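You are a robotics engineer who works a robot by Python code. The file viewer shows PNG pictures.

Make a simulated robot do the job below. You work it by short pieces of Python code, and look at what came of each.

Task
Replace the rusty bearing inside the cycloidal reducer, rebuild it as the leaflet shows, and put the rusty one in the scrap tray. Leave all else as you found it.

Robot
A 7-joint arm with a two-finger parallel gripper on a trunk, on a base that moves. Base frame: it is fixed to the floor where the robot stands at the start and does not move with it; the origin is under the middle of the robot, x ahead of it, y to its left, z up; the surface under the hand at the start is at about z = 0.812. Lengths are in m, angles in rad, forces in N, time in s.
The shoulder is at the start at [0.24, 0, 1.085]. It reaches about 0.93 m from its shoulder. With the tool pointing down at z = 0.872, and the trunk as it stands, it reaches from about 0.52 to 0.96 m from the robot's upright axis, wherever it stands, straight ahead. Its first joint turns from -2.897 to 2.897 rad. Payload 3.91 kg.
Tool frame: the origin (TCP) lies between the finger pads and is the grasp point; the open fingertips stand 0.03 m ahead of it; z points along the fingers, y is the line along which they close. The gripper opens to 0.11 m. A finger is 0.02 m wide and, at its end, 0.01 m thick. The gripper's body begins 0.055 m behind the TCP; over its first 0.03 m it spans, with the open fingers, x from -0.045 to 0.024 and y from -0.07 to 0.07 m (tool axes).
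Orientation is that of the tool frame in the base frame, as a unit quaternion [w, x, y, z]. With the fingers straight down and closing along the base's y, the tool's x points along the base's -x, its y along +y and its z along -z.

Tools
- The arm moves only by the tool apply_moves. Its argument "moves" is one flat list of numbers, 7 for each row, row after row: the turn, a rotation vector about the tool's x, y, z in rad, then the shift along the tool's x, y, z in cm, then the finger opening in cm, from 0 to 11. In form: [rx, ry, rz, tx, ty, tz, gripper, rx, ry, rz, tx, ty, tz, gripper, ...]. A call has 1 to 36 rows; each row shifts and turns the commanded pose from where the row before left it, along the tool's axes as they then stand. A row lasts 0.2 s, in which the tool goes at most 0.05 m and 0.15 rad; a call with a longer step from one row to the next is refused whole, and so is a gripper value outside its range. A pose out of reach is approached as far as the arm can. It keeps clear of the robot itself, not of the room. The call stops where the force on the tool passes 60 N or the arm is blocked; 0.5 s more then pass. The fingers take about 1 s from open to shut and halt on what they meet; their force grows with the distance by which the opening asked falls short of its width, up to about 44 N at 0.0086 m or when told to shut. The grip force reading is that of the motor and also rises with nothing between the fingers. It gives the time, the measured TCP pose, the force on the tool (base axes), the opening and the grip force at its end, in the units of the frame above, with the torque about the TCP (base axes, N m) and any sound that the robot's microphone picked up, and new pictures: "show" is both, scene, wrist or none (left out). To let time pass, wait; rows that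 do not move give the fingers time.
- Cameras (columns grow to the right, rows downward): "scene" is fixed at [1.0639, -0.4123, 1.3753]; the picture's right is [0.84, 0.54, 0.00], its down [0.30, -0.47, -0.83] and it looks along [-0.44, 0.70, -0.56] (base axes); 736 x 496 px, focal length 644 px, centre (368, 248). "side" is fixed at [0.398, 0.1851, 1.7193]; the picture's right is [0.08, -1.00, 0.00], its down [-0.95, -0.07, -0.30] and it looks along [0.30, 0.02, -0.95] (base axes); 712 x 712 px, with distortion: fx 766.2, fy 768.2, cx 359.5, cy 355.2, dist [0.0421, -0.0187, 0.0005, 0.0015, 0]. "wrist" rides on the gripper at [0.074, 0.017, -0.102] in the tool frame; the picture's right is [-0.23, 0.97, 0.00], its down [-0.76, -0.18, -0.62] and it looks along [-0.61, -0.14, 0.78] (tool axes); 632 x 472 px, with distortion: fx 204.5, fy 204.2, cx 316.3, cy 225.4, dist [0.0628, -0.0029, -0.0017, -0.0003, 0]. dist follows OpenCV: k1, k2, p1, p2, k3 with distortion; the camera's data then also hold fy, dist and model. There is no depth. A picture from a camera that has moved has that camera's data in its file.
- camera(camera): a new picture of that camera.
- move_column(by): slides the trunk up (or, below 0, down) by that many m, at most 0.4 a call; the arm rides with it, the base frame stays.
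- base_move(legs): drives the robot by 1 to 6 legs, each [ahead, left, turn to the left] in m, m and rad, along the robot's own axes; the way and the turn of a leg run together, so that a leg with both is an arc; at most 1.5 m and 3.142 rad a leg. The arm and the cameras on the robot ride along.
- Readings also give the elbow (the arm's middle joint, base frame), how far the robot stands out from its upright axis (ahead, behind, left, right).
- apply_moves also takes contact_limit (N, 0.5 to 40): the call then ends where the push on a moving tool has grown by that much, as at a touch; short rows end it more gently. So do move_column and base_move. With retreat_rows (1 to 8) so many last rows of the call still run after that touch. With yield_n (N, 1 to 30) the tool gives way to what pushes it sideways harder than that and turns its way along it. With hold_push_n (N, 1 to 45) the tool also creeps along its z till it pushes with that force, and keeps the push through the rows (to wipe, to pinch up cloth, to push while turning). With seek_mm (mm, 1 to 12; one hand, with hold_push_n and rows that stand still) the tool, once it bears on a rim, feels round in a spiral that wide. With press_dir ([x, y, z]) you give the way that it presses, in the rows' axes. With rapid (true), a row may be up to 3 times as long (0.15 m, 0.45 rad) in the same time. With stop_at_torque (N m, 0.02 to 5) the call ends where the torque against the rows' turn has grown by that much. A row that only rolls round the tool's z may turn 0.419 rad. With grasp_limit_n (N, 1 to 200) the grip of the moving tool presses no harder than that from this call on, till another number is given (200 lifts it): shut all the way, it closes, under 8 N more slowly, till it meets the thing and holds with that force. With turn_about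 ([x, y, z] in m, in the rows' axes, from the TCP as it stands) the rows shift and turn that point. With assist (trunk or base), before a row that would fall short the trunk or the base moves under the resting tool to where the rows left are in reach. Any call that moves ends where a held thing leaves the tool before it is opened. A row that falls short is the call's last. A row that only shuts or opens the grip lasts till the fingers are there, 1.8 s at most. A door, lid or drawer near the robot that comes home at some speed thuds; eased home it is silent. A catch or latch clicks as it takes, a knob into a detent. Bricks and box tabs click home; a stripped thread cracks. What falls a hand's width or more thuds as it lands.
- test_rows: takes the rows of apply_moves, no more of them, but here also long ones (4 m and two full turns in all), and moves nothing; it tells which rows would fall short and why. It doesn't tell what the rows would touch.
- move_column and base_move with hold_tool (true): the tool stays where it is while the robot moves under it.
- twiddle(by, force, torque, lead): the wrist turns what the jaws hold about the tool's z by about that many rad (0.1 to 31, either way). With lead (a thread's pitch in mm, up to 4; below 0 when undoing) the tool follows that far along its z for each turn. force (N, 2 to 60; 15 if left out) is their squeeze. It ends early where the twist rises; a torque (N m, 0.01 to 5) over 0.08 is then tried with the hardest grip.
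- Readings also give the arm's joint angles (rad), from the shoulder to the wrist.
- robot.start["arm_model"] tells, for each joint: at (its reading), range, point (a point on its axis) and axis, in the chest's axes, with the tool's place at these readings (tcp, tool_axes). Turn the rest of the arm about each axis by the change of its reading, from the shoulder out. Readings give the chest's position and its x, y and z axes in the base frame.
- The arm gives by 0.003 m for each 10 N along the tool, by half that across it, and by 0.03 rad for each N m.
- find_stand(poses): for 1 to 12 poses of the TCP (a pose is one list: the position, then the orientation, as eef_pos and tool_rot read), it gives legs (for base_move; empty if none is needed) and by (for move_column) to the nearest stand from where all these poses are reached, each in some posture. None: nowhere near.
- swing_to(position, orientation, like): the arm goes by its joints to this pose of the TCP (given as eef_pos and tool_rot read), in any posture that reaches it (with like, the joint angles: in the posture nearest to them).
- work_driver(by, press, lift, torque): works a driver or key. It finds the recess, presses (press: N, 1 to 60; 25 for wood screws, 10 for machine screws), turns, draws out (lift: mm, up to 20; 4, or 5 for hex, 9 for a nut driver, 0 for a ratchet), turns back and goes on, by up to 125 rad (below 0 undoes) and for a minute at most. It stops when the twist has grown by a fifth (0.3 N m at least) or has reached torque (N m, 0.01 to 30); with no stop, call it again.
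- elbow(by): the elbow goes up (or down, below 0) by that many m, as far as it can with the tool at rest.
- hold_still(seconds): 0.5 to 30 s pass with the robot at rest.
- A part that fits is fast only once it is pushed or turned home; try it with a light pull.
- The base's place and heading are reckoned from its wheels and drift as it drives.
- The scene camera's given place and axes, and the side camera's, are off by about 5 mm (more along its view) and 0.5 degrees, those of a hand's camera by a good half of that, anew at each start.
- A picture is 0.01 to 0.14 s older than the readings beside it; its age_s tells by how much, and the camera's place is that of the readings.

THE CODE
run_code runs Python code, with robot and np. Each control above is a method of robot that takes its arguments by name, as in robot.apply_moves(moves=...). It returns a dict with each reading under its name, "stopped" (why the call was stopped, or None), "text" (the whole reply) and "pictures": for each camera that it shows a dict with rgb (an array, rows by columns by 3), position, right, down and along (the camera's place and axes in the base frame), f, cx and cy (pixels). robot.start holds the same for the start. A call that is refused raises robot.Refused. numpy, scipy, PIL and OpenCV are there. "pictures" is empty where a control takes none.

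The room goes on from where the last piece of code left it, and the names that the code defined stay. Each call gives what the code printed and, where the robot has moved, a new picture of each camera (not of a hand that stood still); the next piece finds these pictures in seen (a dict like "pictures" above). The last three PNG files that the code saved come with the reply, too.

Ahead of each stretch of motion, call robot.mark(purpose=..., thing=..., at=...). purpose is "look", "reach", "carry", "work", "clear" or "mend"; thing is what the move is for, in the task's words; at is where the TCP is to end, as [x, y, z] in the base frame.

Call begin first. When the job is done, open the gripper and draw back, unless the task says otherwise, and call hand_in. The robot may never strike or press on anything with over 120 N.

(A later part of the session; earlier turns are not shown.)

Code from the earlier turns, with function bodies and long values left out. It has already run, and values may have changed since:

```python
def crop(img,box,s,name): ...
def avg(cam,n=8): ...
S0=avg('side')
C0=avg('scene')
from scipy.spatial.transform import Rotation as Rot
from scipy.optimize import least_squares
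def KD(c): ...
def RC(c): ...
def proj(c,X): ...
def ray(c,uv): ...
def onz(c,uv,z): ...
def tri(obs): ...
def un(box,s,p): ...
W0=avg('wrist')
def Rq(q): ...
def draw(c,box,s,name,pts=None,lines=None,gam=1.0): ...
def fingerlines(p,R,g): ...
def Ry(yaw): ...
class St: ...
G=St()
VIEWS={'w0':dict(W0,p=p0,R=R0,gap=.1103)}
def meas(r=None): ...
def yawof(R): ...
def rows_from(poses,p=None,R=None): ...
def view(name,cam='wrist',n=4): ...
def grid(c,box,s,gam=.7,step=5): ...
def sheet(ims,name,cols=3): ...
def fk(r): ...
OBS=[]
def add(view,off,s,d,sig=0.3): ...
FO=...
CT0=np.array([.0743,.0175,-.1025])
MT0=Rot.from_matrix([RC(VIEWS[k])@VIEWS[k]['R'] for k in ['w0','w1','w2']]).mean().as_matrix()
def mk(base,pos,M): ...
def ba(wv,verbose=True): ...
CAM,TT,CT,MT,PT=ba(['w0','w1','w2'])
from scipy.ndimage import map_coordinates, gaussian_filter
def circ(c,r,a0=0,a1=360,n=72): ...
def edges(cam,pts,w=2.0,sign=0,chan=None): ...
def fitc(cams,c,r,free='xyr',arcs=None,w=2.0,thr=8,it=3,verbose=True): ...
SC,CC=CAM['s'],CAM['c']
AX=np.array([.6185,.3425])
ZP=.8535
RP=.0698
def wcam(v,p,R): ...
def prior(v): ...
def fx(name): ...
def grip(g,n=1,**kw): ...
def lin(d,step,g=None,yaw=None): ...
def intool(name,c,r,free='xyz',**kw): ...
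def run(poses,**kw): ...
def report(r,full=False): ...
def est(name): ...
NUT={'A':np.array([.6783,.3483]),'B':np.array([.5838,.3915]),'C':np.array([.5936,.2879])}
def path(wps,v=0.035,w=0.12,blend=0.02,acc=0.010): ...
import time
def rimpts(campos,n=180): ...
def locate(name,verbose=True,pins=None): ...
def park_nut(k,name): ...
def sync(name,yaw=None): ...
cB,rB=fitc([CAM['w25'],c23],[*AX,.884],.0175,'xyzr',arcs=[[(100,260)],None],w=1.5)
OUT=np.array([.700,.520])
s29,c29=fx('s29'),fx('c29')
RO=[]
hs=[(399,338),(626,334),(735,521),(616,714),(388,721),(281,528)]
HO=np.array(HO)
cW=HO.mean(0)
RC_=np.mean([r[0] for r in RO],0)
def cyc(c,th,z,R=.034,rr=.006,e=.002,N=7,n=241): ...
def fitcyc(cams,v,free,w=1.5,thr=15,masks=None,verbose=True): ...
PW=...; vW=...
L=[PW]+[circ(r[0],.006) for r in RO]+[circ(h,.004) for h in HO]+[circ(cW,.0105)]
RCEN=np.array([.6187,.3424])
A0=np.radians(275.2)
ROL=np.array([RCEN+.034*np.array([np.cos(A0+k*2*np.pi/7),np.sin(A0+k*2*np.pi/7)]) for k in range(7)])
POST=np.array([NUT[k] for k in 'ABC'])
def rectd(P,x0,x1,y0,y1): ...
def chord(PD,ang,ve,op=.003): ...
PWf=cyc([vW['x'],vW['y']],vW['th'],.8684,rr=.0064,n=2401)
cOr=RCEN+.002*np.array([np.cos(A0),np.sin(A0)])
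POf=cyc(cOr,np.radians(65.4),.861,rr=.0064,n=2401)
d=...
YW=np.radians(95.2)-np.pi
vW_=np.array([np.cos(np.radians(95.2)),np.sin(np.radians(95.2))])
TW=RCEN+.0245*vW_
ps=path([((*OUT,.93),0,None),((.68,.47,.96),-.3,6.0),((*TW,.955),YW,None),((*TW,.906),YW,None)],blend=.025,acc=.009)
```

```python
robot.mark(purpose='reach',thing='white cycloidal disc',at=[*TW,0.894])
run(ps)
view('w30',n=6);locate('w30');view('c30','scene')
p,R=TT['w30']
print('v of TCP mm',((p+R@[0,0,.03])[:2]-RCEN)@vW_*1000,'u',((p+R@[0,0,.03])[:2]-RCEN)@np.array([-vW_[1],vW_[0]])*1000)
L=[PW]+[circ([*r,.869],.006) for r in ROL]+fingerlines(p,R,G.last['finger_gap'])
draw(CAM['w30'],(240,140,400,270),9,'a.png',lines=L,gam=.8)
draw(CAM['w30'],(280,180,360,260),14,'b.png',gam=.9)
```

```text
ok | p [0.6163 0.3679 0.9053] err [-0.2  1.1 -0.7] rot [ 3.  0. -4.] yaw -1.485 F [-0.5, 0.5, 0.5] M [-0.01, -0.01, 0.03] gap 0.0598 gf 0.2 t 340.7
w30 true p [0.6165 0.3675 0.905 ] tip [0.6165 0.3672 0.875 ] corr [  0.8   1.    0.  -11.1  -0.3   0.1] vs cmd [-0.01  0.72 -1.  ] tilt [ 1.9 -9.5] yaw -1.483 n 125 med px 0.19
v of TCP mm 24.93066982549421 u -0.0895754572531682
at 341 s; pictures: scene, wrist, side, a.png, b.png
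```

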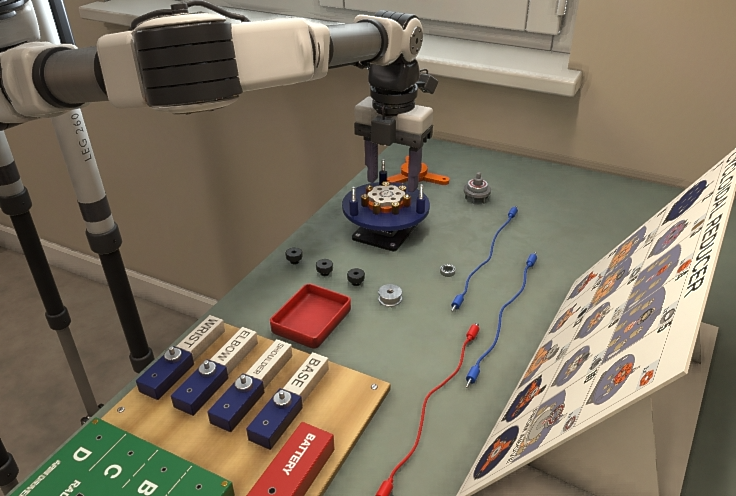

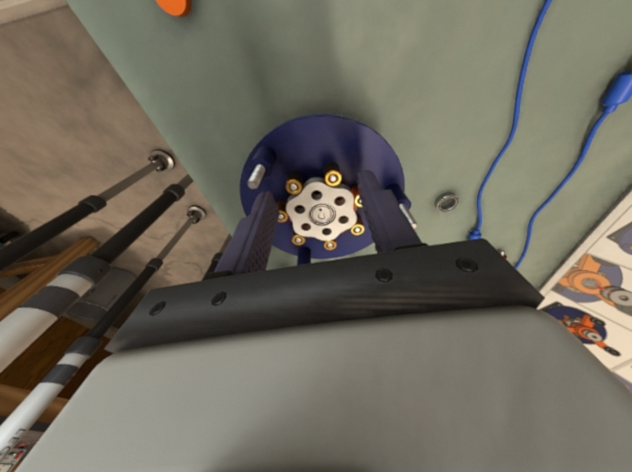

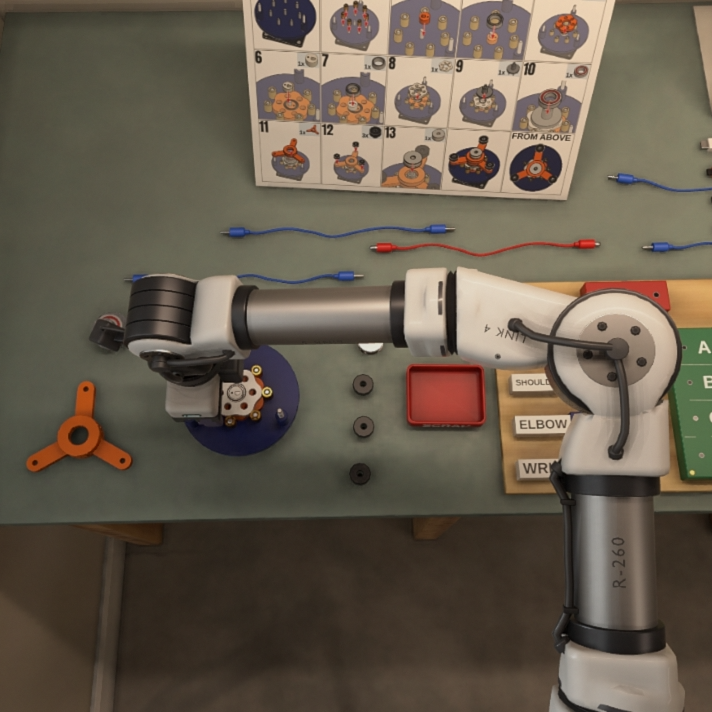

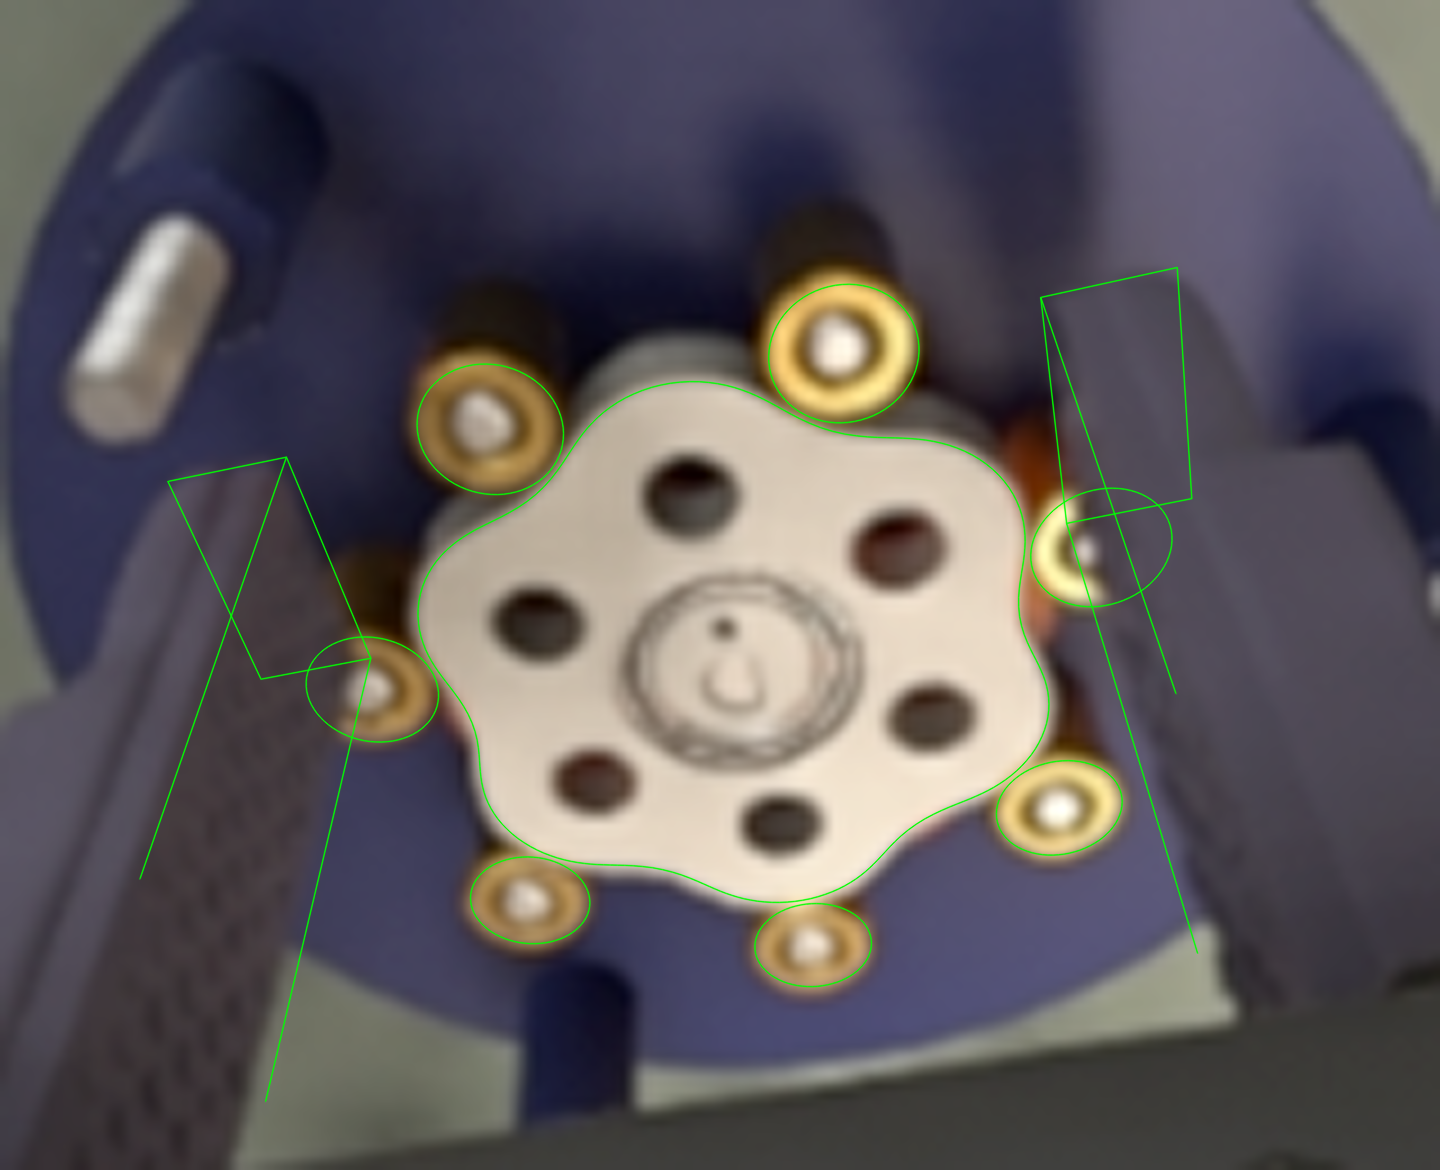

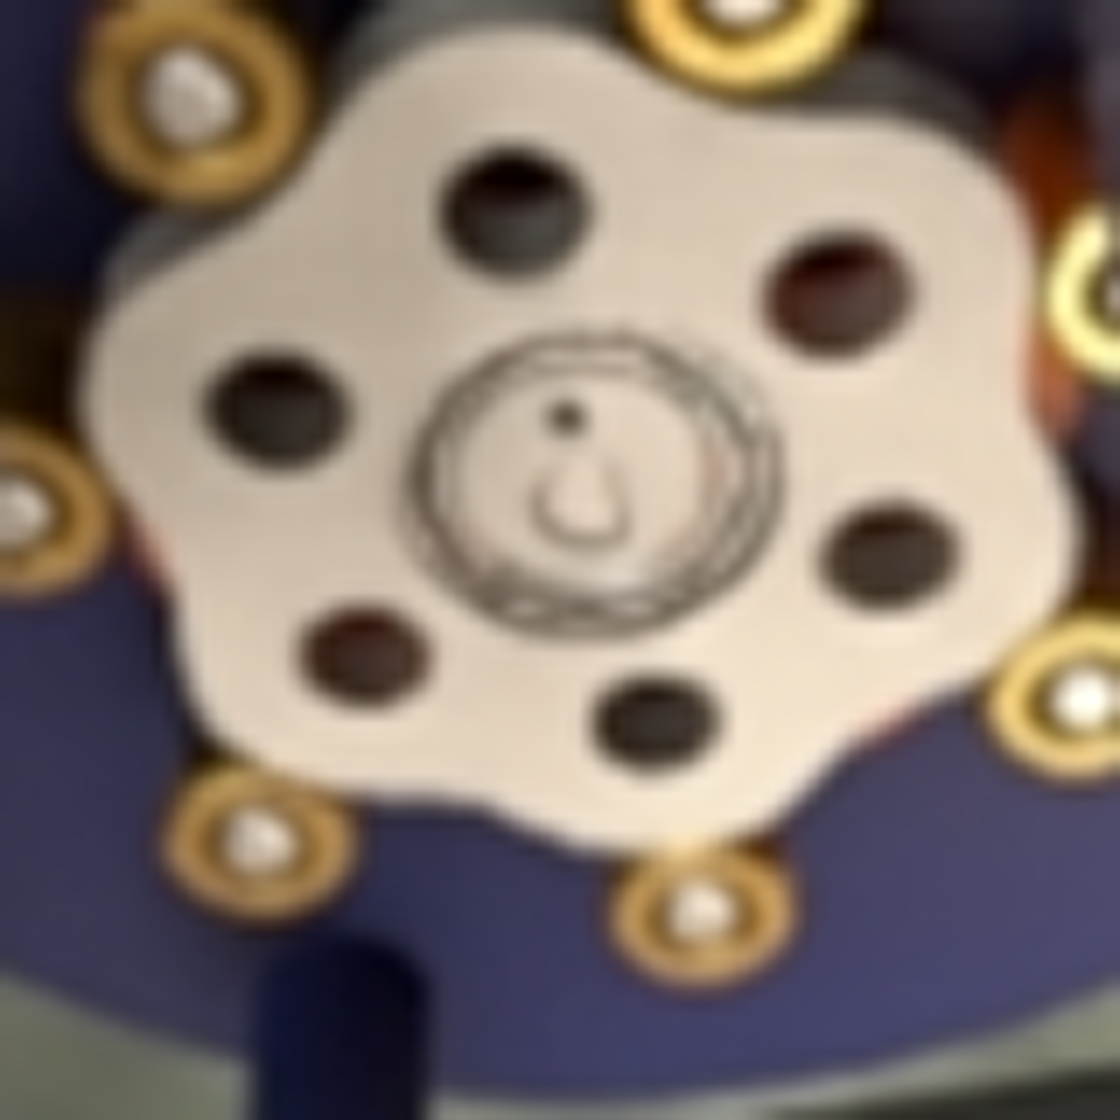

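```python
from scipy.sparse import lil_matrix
def fproj(pos,M,base,X):
    Y=(np.atleast_2d(X)-pos)@M.T; x=Y[:,0]/Y[:,2];y=Y[:,1]/Y[:,2]
    K,D=KD(base); r2=x*x+y*y; f=1+D[0]*r2+D[1]*r2*r2
    xd=x*f+2*D[2]*x*y+D[3]*(r2+2*x*x); yd=y*f+D[2]*(r2+2*y*y)+2*D[3]*x*y
    return np.c_[K[0,0]*xd+K[0,2],K[1,1]*yd+K[1,2]]
def rimobs(cam):
    im=cam['rgb'].astype(float); sm=lambda q:np.stack([map_coordinates(im[...,j],[q[:,1],q[:,0]],order=1,mode='nearest') for j in range(3)],-1)
    P=rimpts(cam['position'],120); e,nr,g=edges(cam,P,2.0)
    a,b=sm(e+2.5*nr),sm(e-2.5*nr); blue=lambda u:(u[:,2]>u[:,1]+8); grn=lambda u:(u[:,1]>u[:,2]+4)&(u[:,1]>u[:,0]-6)
    ok=(g>8)&((blue(a)&grn(b))|(blue(b)&grn(a)))&(e[:,1]>3)&(e[:,0]>3)&(e[:,0]<cam['rgb'].shape[1]-4)
    t=np.radians(np.linspace(0,360,120))
    return t[ok],(P[ok,2]<ZP-.004),e[ok],nr[ok]
def circobs(cam,c,r,w=1.5,n=24):
    e,nr,g=edges(cam,circ(c,r,0,360,n+1),w); return np.radians(np.linspace(0,360,n+1))[g>25],e[g>25],nr[g>25]
WV=['w0','w1','w2','w3','w5','w8','w9','w10','w13','w14','w15','w17','w18','w20','w21','w22','w25','w26','w27','w30']
for k in WV[1:]: locate(k,False)
CAM['s29'],CAM['c29']=s29,c29
RIM={k:rimobs(CAM[k]) for k in WV[1:]+['s','c']}
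HOL=[(k,j,circobs(CAM[k],HO[j],.00405)) for k in ['w30','s29','c29'] for j in range(6)]+[('w27',j,circobs(CAM['w27'],HO[j],.00405)) for j in (3,4)]
def pincent(cam,X,rad=2.6):
    uv=proj(cam,X)[0]; im=cam['rgb'][...,2].astype(float)
    for it in range(5):
        yy,xx=np.mgrid[-rad:rad+.01:.25,-rad:rad+.01:.25]; v=map_coordinates(im,[uv[1]+yy,uv[0]+xx],order=1); m=(xx**2+yy**2<=rad**2)
        w=np.clip(v-(v[m].max()+v[m].min())/2,0,None)*m; uv=uv+np.array([(w*xx).sum(),(w*yy).sum()])/w.sum()
    return uv
vis={'w30':[0,1,3,4,6],'w25':[0,1,3,4,5,6],'w27':[0,3,4,5,6],'s29':[0,3,4,5,6],'s':[0,1,3,5,6],'w2':[3,5,6],'w1':[0,1,5,6],'w14':[4,5],'w15':[4,5],'w10':[3,4],'w8':[3],'w13':[5,3],'w17':[5,6]}
PIN=[(k,j,pincent(CAM[k],[*ROL[j],.8695])) for k in vis for j in vis[k]]
def bigba(WV):
    names=sorted({o[1] for o in OBS if o[1][0]!='p' or o[1]=='pul'}); OB=[o for o in OBS if o[1] in names]
    pri={k:prior(VIEWS[k]) for k in WV}; NG=20+6+5+5; nv=len(WV)
    g0=np.r_[np.zeros(20),*AX,ZP,RP,.008,0, *RCEN,.034,A0,.8695, *cW,.0187,np.radians(35.7)]
    x0=np.r_[g0,np.zeros(6*nv),np.ravel([PT[n] for n in names])]
    def un_(x):
        C={};ct=CT0+x[12:15];mt=MT0@Rot.from_rotvec(x[15:18]).as_matrix().T;T={}
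        C['s']=(S0['position']+x[0:3],RC(S0)@Rot.from_rotvec(x[3:6]).as_matrix().T,S0)
        C['c']=(C0['position']+x[6:9],RC(C0)@Rot.from_rotvec(x[9:12]).as_matrix().T,C0)
        D=x[NG:NG+6*nv].reshape(-1,6);Q=Rot.from_rotvec(D[:,3:]).as_matrix()
        for i,k in enumerate(WV):
            R=Q[i]@pri[k][1];p=pri[k][0]+D[i,:3];T[k]=(p,R);C[k]=(p+R@ct,mt@R.T,W0)
        return C,T,ct,mt,x[NG+6*nv:].reshape(-1,3)
    def res(x,parts=False):
        C,T,ct,mt,X=un_(x);gc=lambda k:C[k] if k in C else C[k[0]];r={}
        r['pts']=np.ravel([(fproj(*gc(v),X[names.index(n)])[0]-uv)/sg for v,n,uv,sg in OB])
        r['fin']=np.ravel([(fproj(ct,mt,W0,[sx*(.01+x[18]),sy*(VIEWS[v]['gap']/2+x[19]),.03])[0]-uv)/.3 for v,sx,sy,uv in FO])
        r['rim']=np.concatenate([(((fproj(*gc(k),np.c_[x[20]+x[23]*np.cos(t),x[21]+x[23]*np.sin(t),x[22]-low*x[24]])-e)*nr).sum(1)-(x[25]*1000 if k[0]=='w' else 0))/.6 for k,(t,low,e,nr) in RIM.items()])
        r['pin']=np.ravel([(fproj(*gc(k),[x[26]+x[28]*np.cos(x[29]+j*2*np.pi/7),x[27]+x[28]*np.sin(x[29]+j*2*np.pi/7),x[30]])[0]-uv)/.3 for k,j,uv in PIN])
        r['hol']=np.concatenate([((fproj(*gc(k),np.c_[x[31]+x[34]*np.cos(x[35]-j*np.pi/3)+.00405*np.cos(t),x[32]+x[34]*np.sin(x[35]-j*np.pi/3)+.00405*np.sin(t),np.full(len(t),x[33])])-e)*nr).sum(1)/.6 for k,j,(t,e,nr) in HOL])
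        r['pri']=np.r_[x[0:3]/.005,x[3:6]/.008,x[6:9]/.005,x[9:12]/.008,x[12:15]/.003,x[15:18]/.005,x[18]/.001,x[19]/.001,x[25]/.0002,(x[20:22]-x[26:28])/.0001]
        r['view']=(x[NG:NG+6*nv].reshape(-1,6)/[.0006,.0006,.0007,.0012,.0012,.0012]).ravel()
        return r if parts else np.concatenate(list(r.values()))
    s=least_squares(res,x0,x_scale=.001,loss='soft_l1',max_nfev=25)
    sd=np.sqrt(np.diag(np.linalg.inv(s.jac.T@s.jac)))
    print({k:round(float(np.sqrt(np.mean(v**2))),2) for k,v in res(s.x,True).items()})
    print((s.x[:20]*1000).round(1));print((sd[:20]*1000).round(1));print(s.x[20:NG].round(5).tolist(),np.degrees(s.x[[29,35]]))
    C,T,ct,mt,X=un_(s.x)
    for i,k in enumerate(WV): print(k,T[k][0],(s.x[NG+6*i:NG+6*i+6]*1000).round(1))
    return s.x,C,T,ct,mt,dict(zip(names,X))
t0=time.time();BX,BC,BT,bct,bmt,BP=bigba(WV);print(time.time()-t0)
print({k:BP[k] for k in ['sc1','pul','nA','nB','nC','new','sB','sC']})
```

```text
{'pts': 0.6, 'fin': 1.06, 'rim': 0.38, 'pin': 3.29, 'hol': 0.25, 'pri': 0.76, 'view': 0.57}
[-2.2 -0.4  4.1 -0.6 -9.3  2.7  6.3 -7.1  1.8 -8.4 -1.4 -1.1 -0.4 -0.1  2.2 -2.4 -5.7 -5.  -0.4  1. ]
[2.3 2.1 1.5 2.2 2.7 1.4 2.2 1.8 2.1 2.  2.8 1.5 0.4 0.2 0.5 1.  1.4 1.3 0.1 0.2]
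[0.61826, 0.34272, 0.85288, 0.06976, 0.00651, 0.00022, 0.6182, 0.34277, 0.03409, 4.80909, 0.86909, 0.61816, 0.34411, 0.86901, 0.01873, 0.62364] [275.5405  35.7318]
w0 [ 0.6385 -0.1208  1.0353] [-0.2  0.3 -0.2  0.3  0.1 -0.1]
w1 [0.6181 0.2236 1.0017] [-1.  -0.2  0.1 -0.7  0.1  0.3]
w2 [0.6115 0.3429 0.987 ] [-0.5 -0.2  0.4 -0.1  0.5  0.5]
w3 [0.6176 0.3422 0.926 ] [-0.  -0.2  0.5 -0.1 -0.2  0. ]
w5 [0.6178 0.3415 0.9484] [-0.4 -0.2 -1.4 -0.   0.1  0. ]
w8 [0.6776 0.348  0.9237] [-0.4  0.6  0.3  0.7  0.7 -0.5]
w9 [0.678  0.3482 0.9244] [ 0.7 -0.5  0.1 -0.  -0.1  0.1]
w10 [0.6783 0.3486 0.9302] [ 0.5  0.3 -1.1  0.2  0.1 -0.4]
w13 [0.5839 0.3926 0.9233] [-0.3 -0.6  0.5 -0.3 -0.1 -0.1]
w14 [0.5831 0.392  0.9247] [ 0.1 -0.4 -0.5 -0.4 -0.2 -0.1]
w15 [0.5832 0.3917 0.93  ] [-0.3  0.2 -0.  -0.1 -0.2 -0. ]
w17 [0.5935 0.2879 0.9237] [-0.  -0.3  0.8  0.3  0.4  0.4]
w18 [0.5937 0.2881 0.9313] [ 0.1  0.7 -0.   0.  -0.   0. ]
w20 [0.6187 0.3429 0.9355] [ 0.3  0.3  0.2  0.1 -0.2 -0. ]
w21 [0.6181 0.3426 0.9159] [ 0.5  0.3  0.6  0.1 -0.4 -0. ]
w22 [0.618  0.3423 0.9538] [ 0.  -0.2 -0.9 -0.  -0.  -0. ]
w25 [0.6179 0.3427 0.9451] [-1.   0.3  0.3  0.2 -0.1 -0. ]
w26 [0.6177 0.3423 0.9157] [ 0.3 -0.1 -0.4  0.1 -0.3 -0. ]
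w27 [0.6183 0.3428 0.9436] [ 0.7 -0.8 -0.6 -0.2 -0.7 -0.3]
w30 [0.6161 0.367  0.9051] [ 0.5  0.5  0.1 -0.1 -0.1  0.5]
63.46670913696289
{'sc1': array([0.7905, 0.0317, 0.813 ]), 'pul': array([0.6177, 0.3426, 0.9098]), 'nA': array([0.6772, 0.3484, 0.9035]), 'nB': array([0.5828, 0.3917, 0.9032]), 'nC': array([0.593 , 0.2878, 0.9034]), 'new': array([0.7557, 0.2946, 0.8069]), 'sB': array([0.5832, 0.3916, 0.9006]), 'sC': array([0.5933, 0.2879, 0.9005])}
at 341 s; pictures: none, as the robot has not moved
```

```python
CT,MT=bct,bmt
SC=mk(SC,*BC['s'][:2]);CC=mk(CC,*BC['c'][:2]);CAM['s'],CAM['c']=SC,CC
AX=np.array([.61823,.34275]);RCEN=AX.copy();ZP=.85288;RP=.06976;TH=.0065;A0=np.radians(275.54)
ROL=np.array([RCEN+.0341*np.array([np.cos(A0+k*2*np.pi/7),np.sin(A0+k*2*np.pi/7)]) for k in range(7)])
for k in WV: TT[k]=BT[k];CAM[k]=wcam(VIEWS[k],*BT[k])
s29,c29=fx('s29'),fx('c29')
def rimpts(campos,n=180):
    P=circ([*AX,ZP],RP,0,360,n); nrm=(P[:,:2]-AX)/RP
    P[((campos[:2]-P[:,:2])*nrm).sum(1)>0,2]=ZP-TH
    return P
def locate(name,verbose=True,pins=True):
    v=VIEWS[name]; pm,Rm=prior(v); x=np.zeros(6)
    pose=lambda x:(pm+x[:3],Rot.from_rotvec(x[3:]).as_matrix()@Rm)
    im=v['rgb'].astype(float); sm=lambda q:np.stack([map_coordinates(im[...,j],[q[:,1],q[:,0]],order=1,mode='nearest') for j in range(3)],-1)
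    PP=np.zeros((0,3));UV=np.zeros((0,2))
    for k in range(3):
        cam=wcam(v,*pose(x)); P=rimpts(cam['position']); e,nr,g=edges(cam,P,3 if k==0 else 1.2)
        a,b=sm(e+2.5*nr),sm(e-2.5*nr); blue=lambda u:(u[:,2]>u[:,1]+8); grn=lambda u:(u[:,1]>u[:,2]+4)&(u[:,1]>u[:,0]-6)
        ok=(g>8)&((blue(a)&grn(b))|(blue(b)&grn(a)))&(e[:,1]>3)&(e[:,0]>3)&(e[:,0]<628)
        P,e,nr=P[ok],e[ok],nr[ok]
        if pins and k>0:
            PP=[];UV=[]
            for r_ in ROL:
                X=np.array([*r_,.8691]);u0=proj(cam,X)[0]
                if not(10<u0[0]<620 and 10<u0[1]<460): continue
                ring=sm(proj(cam,circ(X,.0046,0,360,13))); uv=pincent(cam,X)
                if (ring[:,0]>ring[:,2]+15).all() and np.linalg.norm(uv-u0)<1.0: PP.append(X);UV.append(uv)
            PP=np.array(PP).reshape(-1,3);UV=np.array(UV).reshape(-1,2)
        def f(x):
            p,R=pose(x);c=(p+R@CT,MT@R.T,W0)
            return np.r_[(((fproj(*c,P)-e)*nr).sum(1)-.22)/.6,((fproj(*c,PP)-UV)/.25).ravel(),x[:3]/.0006,x[3:]/.0012]
        s=least_squares(f,x,x_scale=.001,loss='soft_l1');x=s.x
    p,R=pose(x); CAM[name]=wcam(v,p,R); TT[name]=(p,R)
    if verbose: print(name,'true p',p,'tip-AX mm',(((p+R@[0,0,.03])[:2]-AX)*1000).round(2),'corr',(x*1000).round(1),'vs cmd',((p-G.p)*1000).round(2),'tilt',(R[:2,2]*1000).round(1),'yaw %.4f'%yawof(R),'n',len(P),len(PP))
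    return p,R
locate('w30');locate('w25');locate('w26');locate('w21');locate('w4')
vW,PW=fitcyc([s29,c29,CAM['w30']],vW,['x','y','z','th','rr','e'])
vW_=np.array([np.cos(A0-np.pi),np.sin(A0-np.pi)]);uW_=np.array([-vW_[1],vW_[0]]);YW=A0-2*np.pi
p,R=TT['w30']; tip=(p+R@[0,0,.03])[:2]-RCEN; print('v',tip@vW_*1000,'u',tip@uW_*1000,'yaw',yawof(R),YW)
for j in range(7):
    c,r=fitc([s29,c29,CAM['w30']],[*ROL[j],.869],.006,'xyr',w=1.0,verbose=False);print(j,((c[:2]-ROL[j])*1000).round(2),round(r*1000,2))
PWf=cyc([vW['x'],vW['y']],vW['th'],.8684,rr=vW['rr'],n=2401)
for ve in (.014,.0145): print(ve,[tuple(map(float,o)) for o in chord(PWf,A0-np.pi,ve)])
```

```text
w30 true p [0.6161 0.3671 0.9051] tip-AX mm [-2.05 24.42] corr [ 0.5  0.6  0.1 -1.   0.   0.3] vs cmd [-0.34  0.35 -0.92] tilt [1.6 0.6] yaw -1.4829 n 124 4
w25 true p [0.6179 0.3428 0.9452] tip-AX mm [-0.45  0.12] corr [-1.   0.4  0.4 -0.  -0.2  0.1] vs cmd [  1.38 -24.    39.21] tilt [-2.4  2.4] yaw -0.0049 n 140 5
w26 true p [0.6178 0.3424 0.9158] tip-AX mm [-0.4  -0.35] corr [ 0.3 -0.1 -0.3  0.2  0.1 -0.3] vs cmd [  1.28 -24.44   9.78] tilt [2.4 1.4] yaw 0.0002 n 143 4
w21 true p [0.6181 0.3426 0.9159] tip-AX mm [-0.18 -0.08] corr [ 0.5  0.3  0.6  0.3 -0.2  0.2] vs cmd [  1.61 -24.16   9.89] tilt [-1.1  1. ] yaw 0.0041 n 115 1
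w4 true p [0.6176 0.3424 0.9259] tip-AX mm [-0.5  -0.28] corr [ 0.  -0.   0.4  0.1  0.1  0.3] vs cmd [  1.13 -24.43  19.93] tilt [3.9 3.2] yaw 0.0060 n 107 2
{'x': 0.6181, 'y': 0.34418, 'z': 0.8689, 'th': 95.80408, 'rr': 0.00626, 'e': 0.00201} med 0.11 692
v 24.50241451004407 u -0.31876284809305044 yaw -1.4828948867225749 -1.4741050862344105
0 [-0.13 -0.21] 5.8
1 [-0.38 -0.03] 6.0
2 [-0.11  0.12] 5.72
3 [-0.02  0.05] 5.8
4 [-0.15  0.13] 5.86
5 [ 0.59 -0.03] 6.17
6 [-0.18  0.14] 6.09
0.014 [(26.8, 17.9, 0.4, 11.3), (-26.7, 16.8, 0.4, 18.5)]
0.0145 [(26.6, 20.3, 0.9, 10.8), (-26.6, 19.6, 0.9, 19.0)]
at 341 s; pictures: none, as the robot has not moved
```

```python
def goto(dp,dyaw=0,step=.0015,g=None,first=1,**kw):
    """xy and yaw part of the shift is done in the first rows, z evenly"""
    dp=np.array(dp,float); n=max(first,int(np.ceil(abs(dp[2])/step-1e-9))); ps=[]
    for k in range(n):
        u=min(1,(k+1)/first)
        ps.append((G.p+[dp[0]*u,dp[1]*u,dp[2]*(k+1)/n],Rot.from_euler('z',dyaw*u).as_matrix()@G.R,G.g if g is None else g))
    return run(ps,**kw)
d=-.0002*vW_+.0003*uW_
goto([*d,-.0108],.007,contact_limit=2.5)
view('w31',n=6);p,R=locate('w31'); tip=(p+R@[0,0,.03])[:2]-RCEN; print('v',tip@vW_*1000,'u',tip@uW_*1000)
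if not G.last['stopped']:
    robot.mark(purpose='work',thing='white cycloidal disc',at=[*TW,0.915])
    grip(0,grasp_limit_n=22)
    view('w32',n=6);p,R=locate('w32');tip=(p+R@[0,0,.03])[:2]-RCEN; print('v',tip@vW_*1000,'u',tip@uW_*1000)
    fitcyc([CAM['w32']],vW,['x','y','th'])
    sheet([draw(CAM[n],(255,150,390,270),6,None,gam=.8) for n in ['w31','w32']],'a.png',2)
```

```text
ok | p [0.6152 0.3657 0.8943] err [-1.  -0.9 -0.9] rot [ 1. -1. -0.] yaw -1.473 F [0.7, 0.6, 0.2] M [0.0, -0.01, 0.0] gap 0.0598 gf 0.1 t 342.7
w31 true p [0.6157 0.3668 0.8938] tip-AX mm [-2.5  24.06] corr [ 0.4  0.9 -0.4 -0.7  0.4  0.4] vs cmd [-0.52  0.2  -1.44] tilt [1.9 1.3] yaw -1.4723 n 89 4
v 24.192644576636766 u 0.16270975317183484
ok | p [0.6152 0.3656 0.8942] err [-1. -1. -1.] rot [ 1. -1. -0.] yaw -1.473 F [0.0, -0.1, 0.0] M [0.0, -0.01, -0.01] gap 0.0512 gf 19.6 t 343.7
    ['mean force: [-0.04, -0.21, -0.11]']
w32 true p [0.6156 0.3665 0.8937] tip-AX mm [-2.58 23.83] corr [ 0.3  0.8 -0.4 -0.4  0.3  0.2] vs cmd [-0.61 -0.04 -1.54] tilt [2.  1.6] yaw -1.4726 n 88 3
v 23.965088946726055 u 0.26973212832203874
{'x': 0.6178, 'y': 0.344, 'z': 0.8689, 'th': 95.87016, 'rr': 0.00626, 'e': 0.00201} med 0.1 237
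at 344 s; pictures: scene, wrist, side, a.png
```

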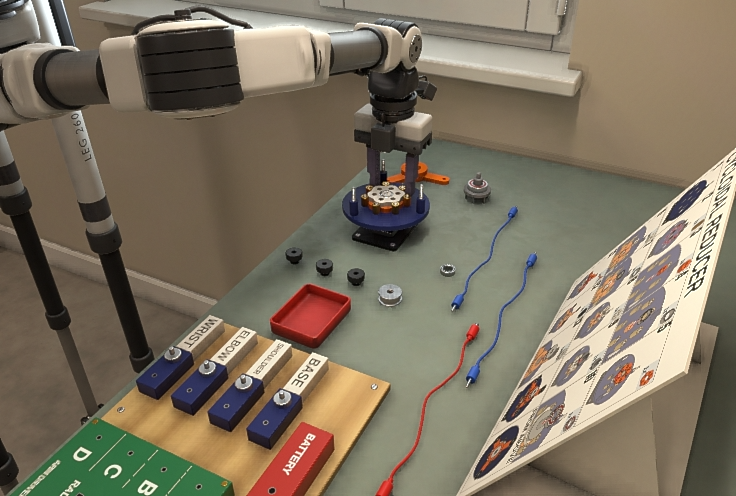

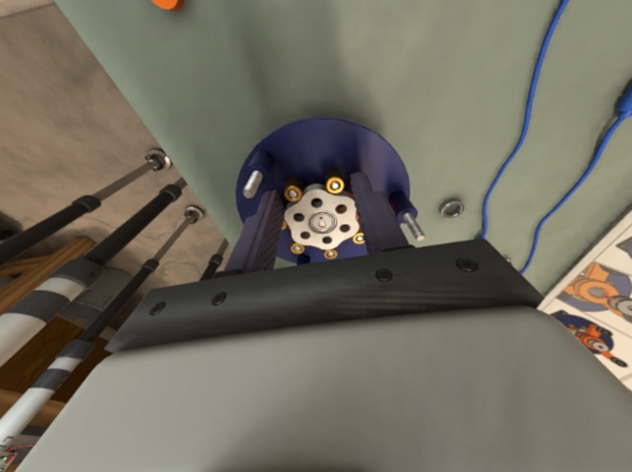

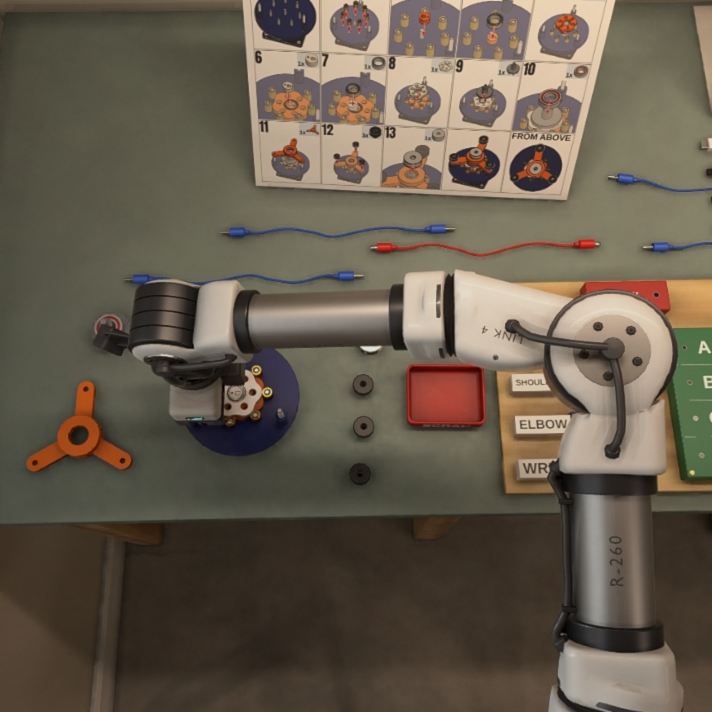

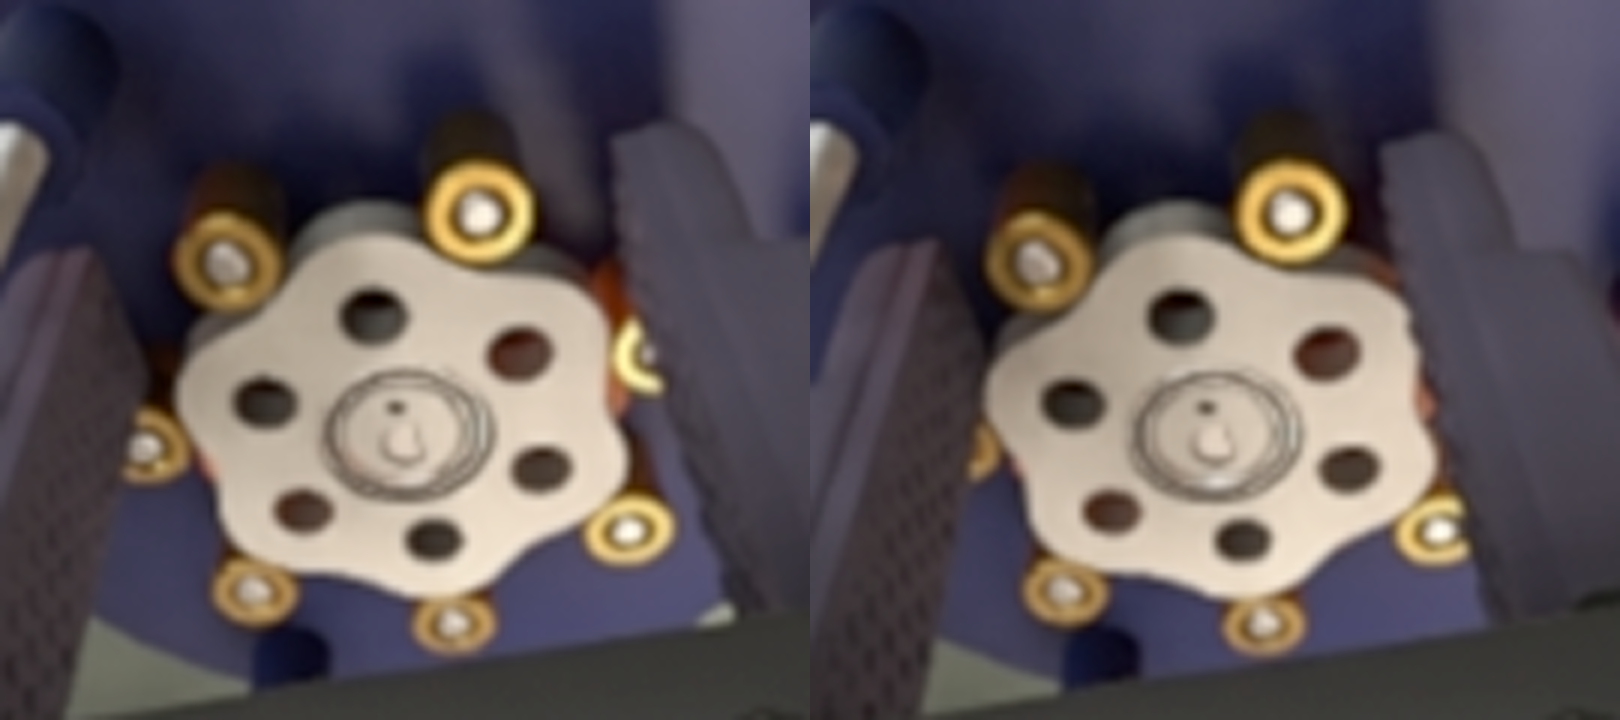

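```python
goto([0,0,.014],step=.0014,contact_limit=14)
view('w33',n=6);p,R=locate('w33');view('c33','scene')
dz=p[2]-TT['w32'][0][2]
v2=dict(vW);v2['z']+=dz
v3,P3=fitcyc([CAM['w33']],v2,['x','y','z','th'],w=2.5)
sheet([draw(CAM[n],(255,150,390,270),6,None,gam=.8) for n in ['w32','w33']],'a.png',2)
draw(fx('c33'),(350,160,425,225),16,'b.png',gam=.8)
```

```text
ok | p [0.6156 0.3681 0.9071] err [-0.6  1.5 -2.1] rot [ 1. -1. -0.] yaw -1.473 F [1.0, 0.6, -0.8] M [-0.02, -0.02, 0.03] gap 0.0512 gf 19.8 t 346.0
w33 true p [0.6153 0.3671 0.9069] tip-AX mm [-2.83 24.4 ] corr [ 0.  -0.2 -0.6 -0.7  0.1 -0. ] vs cmd [-0.87  0.54 -2.27] tilt [2.2 1.3] yaw -1.4736 n 121 1
{'x': 0.6176, 'y': 0.34497, 'z': 0.88293, 'th': 95.94478, 'rr': 0.00626, 'e': 0.00201} med 0.1 226
at 346 s; pictures: scene, wrist, side, a.png, b.png
```

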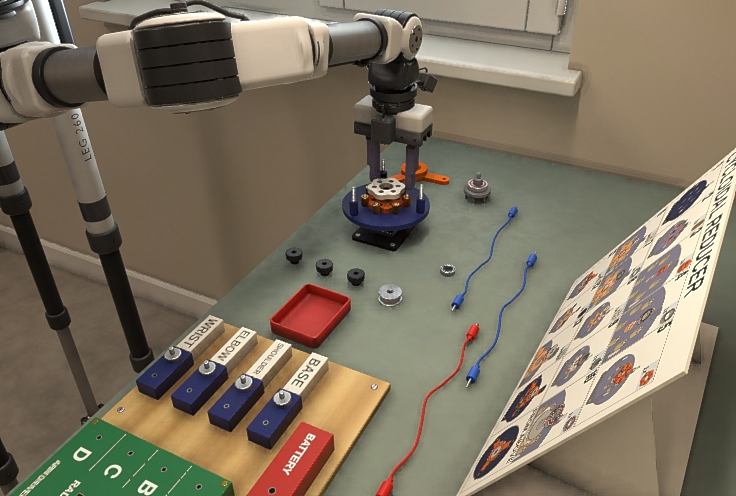

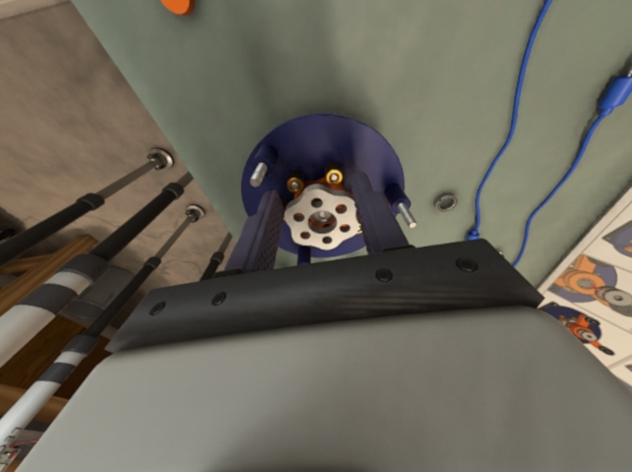

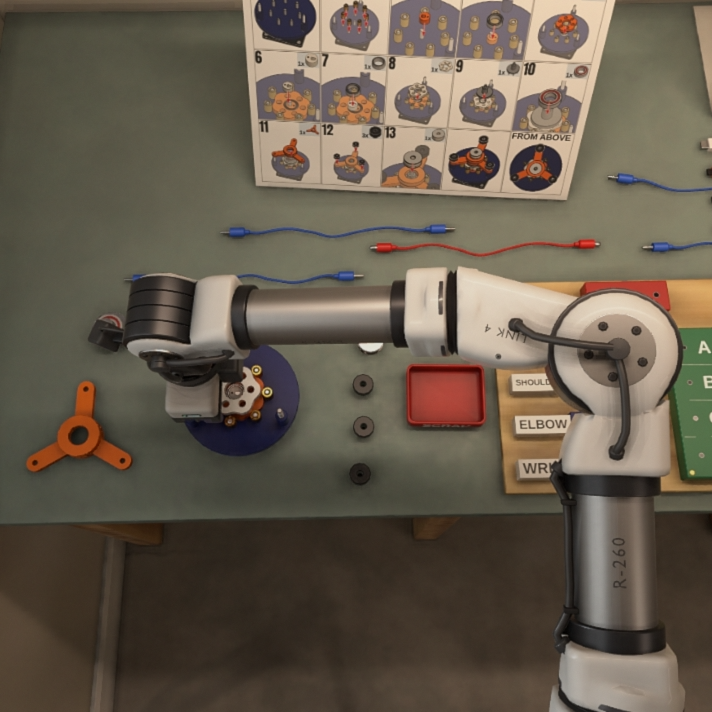

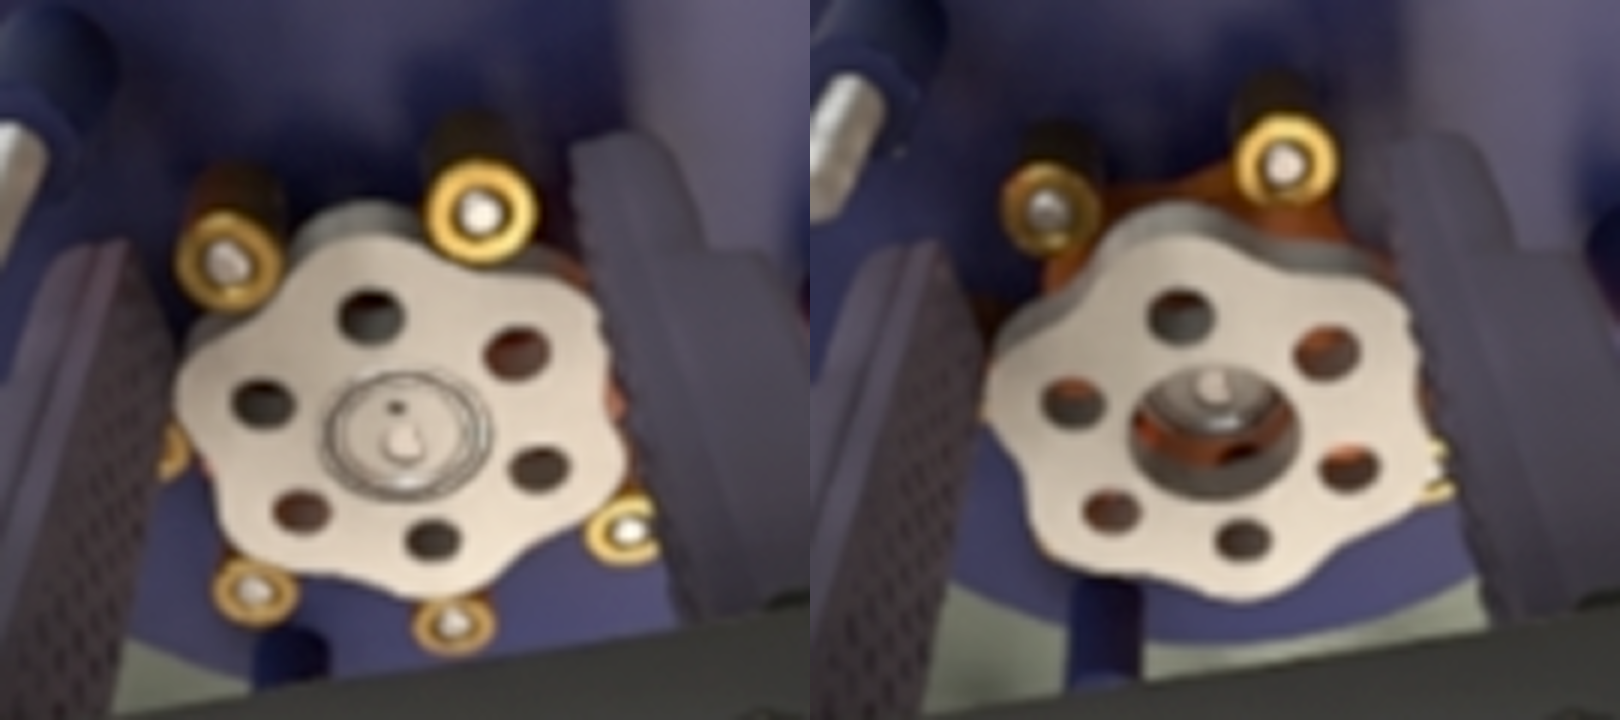

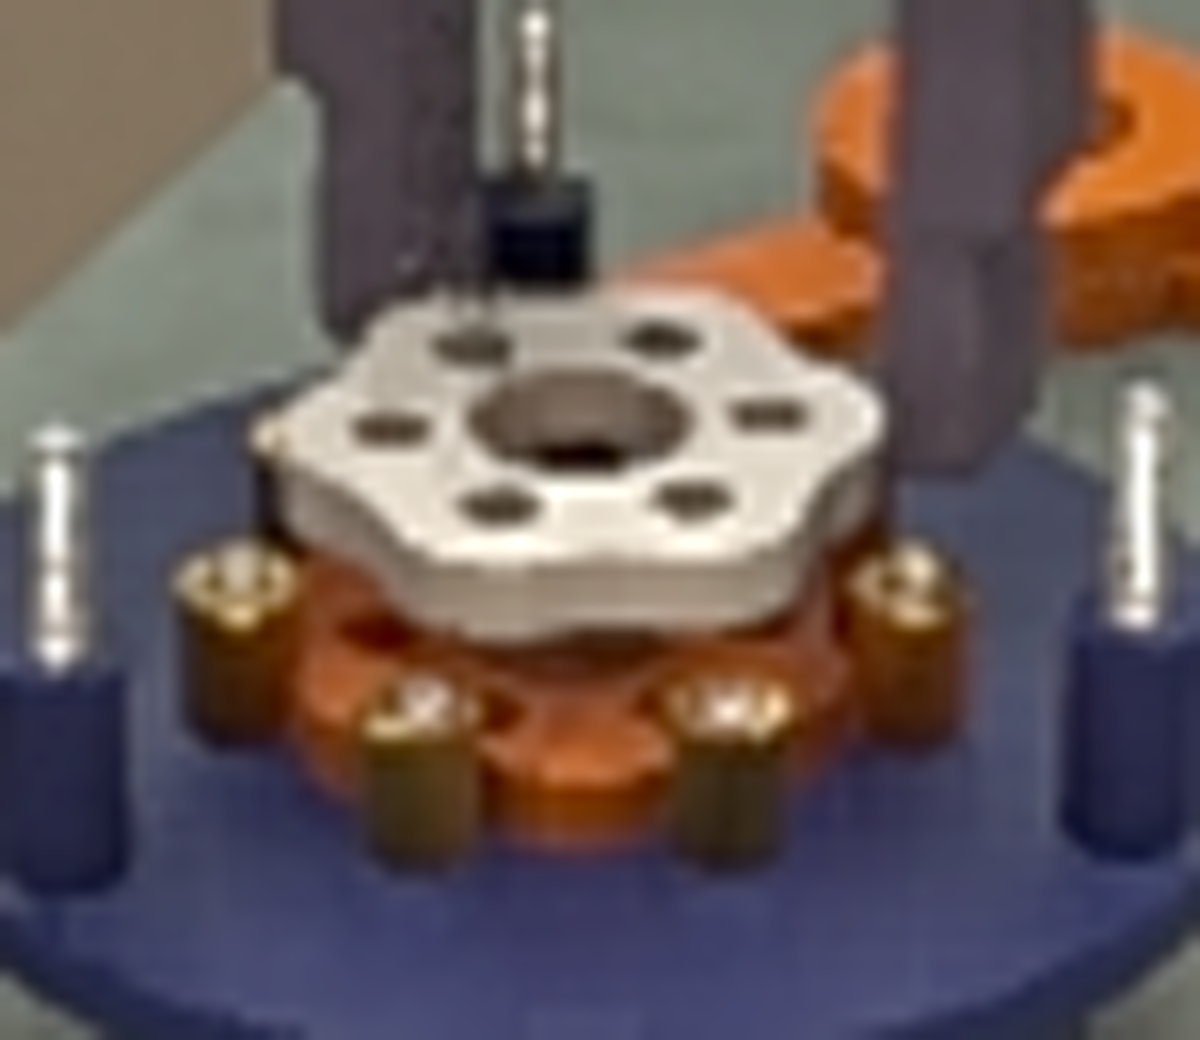

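```python
G.p=G.p+[-.0004,.0002,-.0015]
WD=np.array([.720,.437])
robot.mark(purpose='carry',thing='white cycloidal disc',at=[*WD,0.831])
run(path([((*G.p[:2],.95),None,None),((*WD,.947),None,None),((*WD,.838),None,None)],blend=.02,acc=.008,v=.03))
run(lin([0,0,-.012],.0012),contact_limit=2.5)
view('w34',n=6);est('w34')
def discin(name,th0,zt=.0248,xt=-.0225,free=['x','y','th'],verbose=True,base=None):
    p,R=TT[name];c=p+R@[xt,0,zt];v=dict(base or vW);v.update(x=c[0],y=c[1],z=c[2],th=th0)
    v,P=fitcyc([CAM[name]],v,free,w=2.5,verbose=False); t=R.T@(np.array([v['x'],v['y'],v['z']])-p)
    if verbose: print(name,'disc in tool mm',(t*1000).round(2),'th-yaw %.2f'%np.degrees(v['th']-yawof(R)),'world',np.round([v['x'],v['y'],v['z']],4),'th %.2f'%np.degrees(v['th']))
    return v,t
for n in ['w32','w33','w34']: discin(n,vW['th'])
if G.last['stopped']:
    robot.mark(purpose='clear',thing='white cycloidal disc',at=[*WD,0.87])
    WDZ=G.p[2];WDR=G.R.copy()
    grip(6.2)
    view('w35',n=6);est('w35');discin('w35',vW['th'])
view('c35','scene',8);view('s35','side',8)
draw(fx('c35'),(355,170,420,225),18,'a.png',gam=.9)
draw(fx('s35'),(200,355,280,435),14,'b.png',gam=.9)
```

```text
ok | p [0.721  0.4359 0.8378] err [ 1.  -1.1 -0.2] rot [ 1. -1. -0.] yaw -1.473 F [-0.3, 0.3, -0.3] M [-0.03, -0.03, -0.01] gap 0.0512 gf 19.5 t 349.0
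STOP | p [0.7211 0.4371 0.8319] err [1.1 0.1 0. ] rot [ 1. -1. -0.] yaw -1.473 F [-0.3, -0.8, 0.1] M [0.03, 0.01, 0.0] gap 0.0512 gf 19.5 t 351.1
    ["stopped in row 8: the force on the tool changed by as much as was asked; the commanded pose now lies on the row's line, as far along as the tool got"]
w32 disc in tool mm [-22.71  -0.07  24.8 ] th-yaw 180.23 world [0.6178 0.344  0.8688] th 95.86
w33 disc in tool mm [-22.8  -0.1  24.8] th-yaw 180.26 world [0.6175 0.3444 0.8821] th 95.83
w34 disc in tool mm [-22.71  -0.04  24.8 ] th-yaw 180.28 world [0.723 0.414 0.807] th 95.93
ok | p [0.7211 0.4371 0.8319] err [1.1 0.1 0. ] rot [ 1. -1. -0.] yaw -1.473 F [0.4, -0.1, -0.1] M [0.0, -0.01, 0.0] gap 0.062 gf 0.0 t 351.9
    ['mean force: [0.11, -0.04, 0.05]']
w35 disc in tool mm [-22.73  -0.05  24.8 ] th-yaw 180.27 world [0.723 0.414 0.807] th 95.91
at 352 s; pictures: scene, wrist, side, a.png, b.png
```

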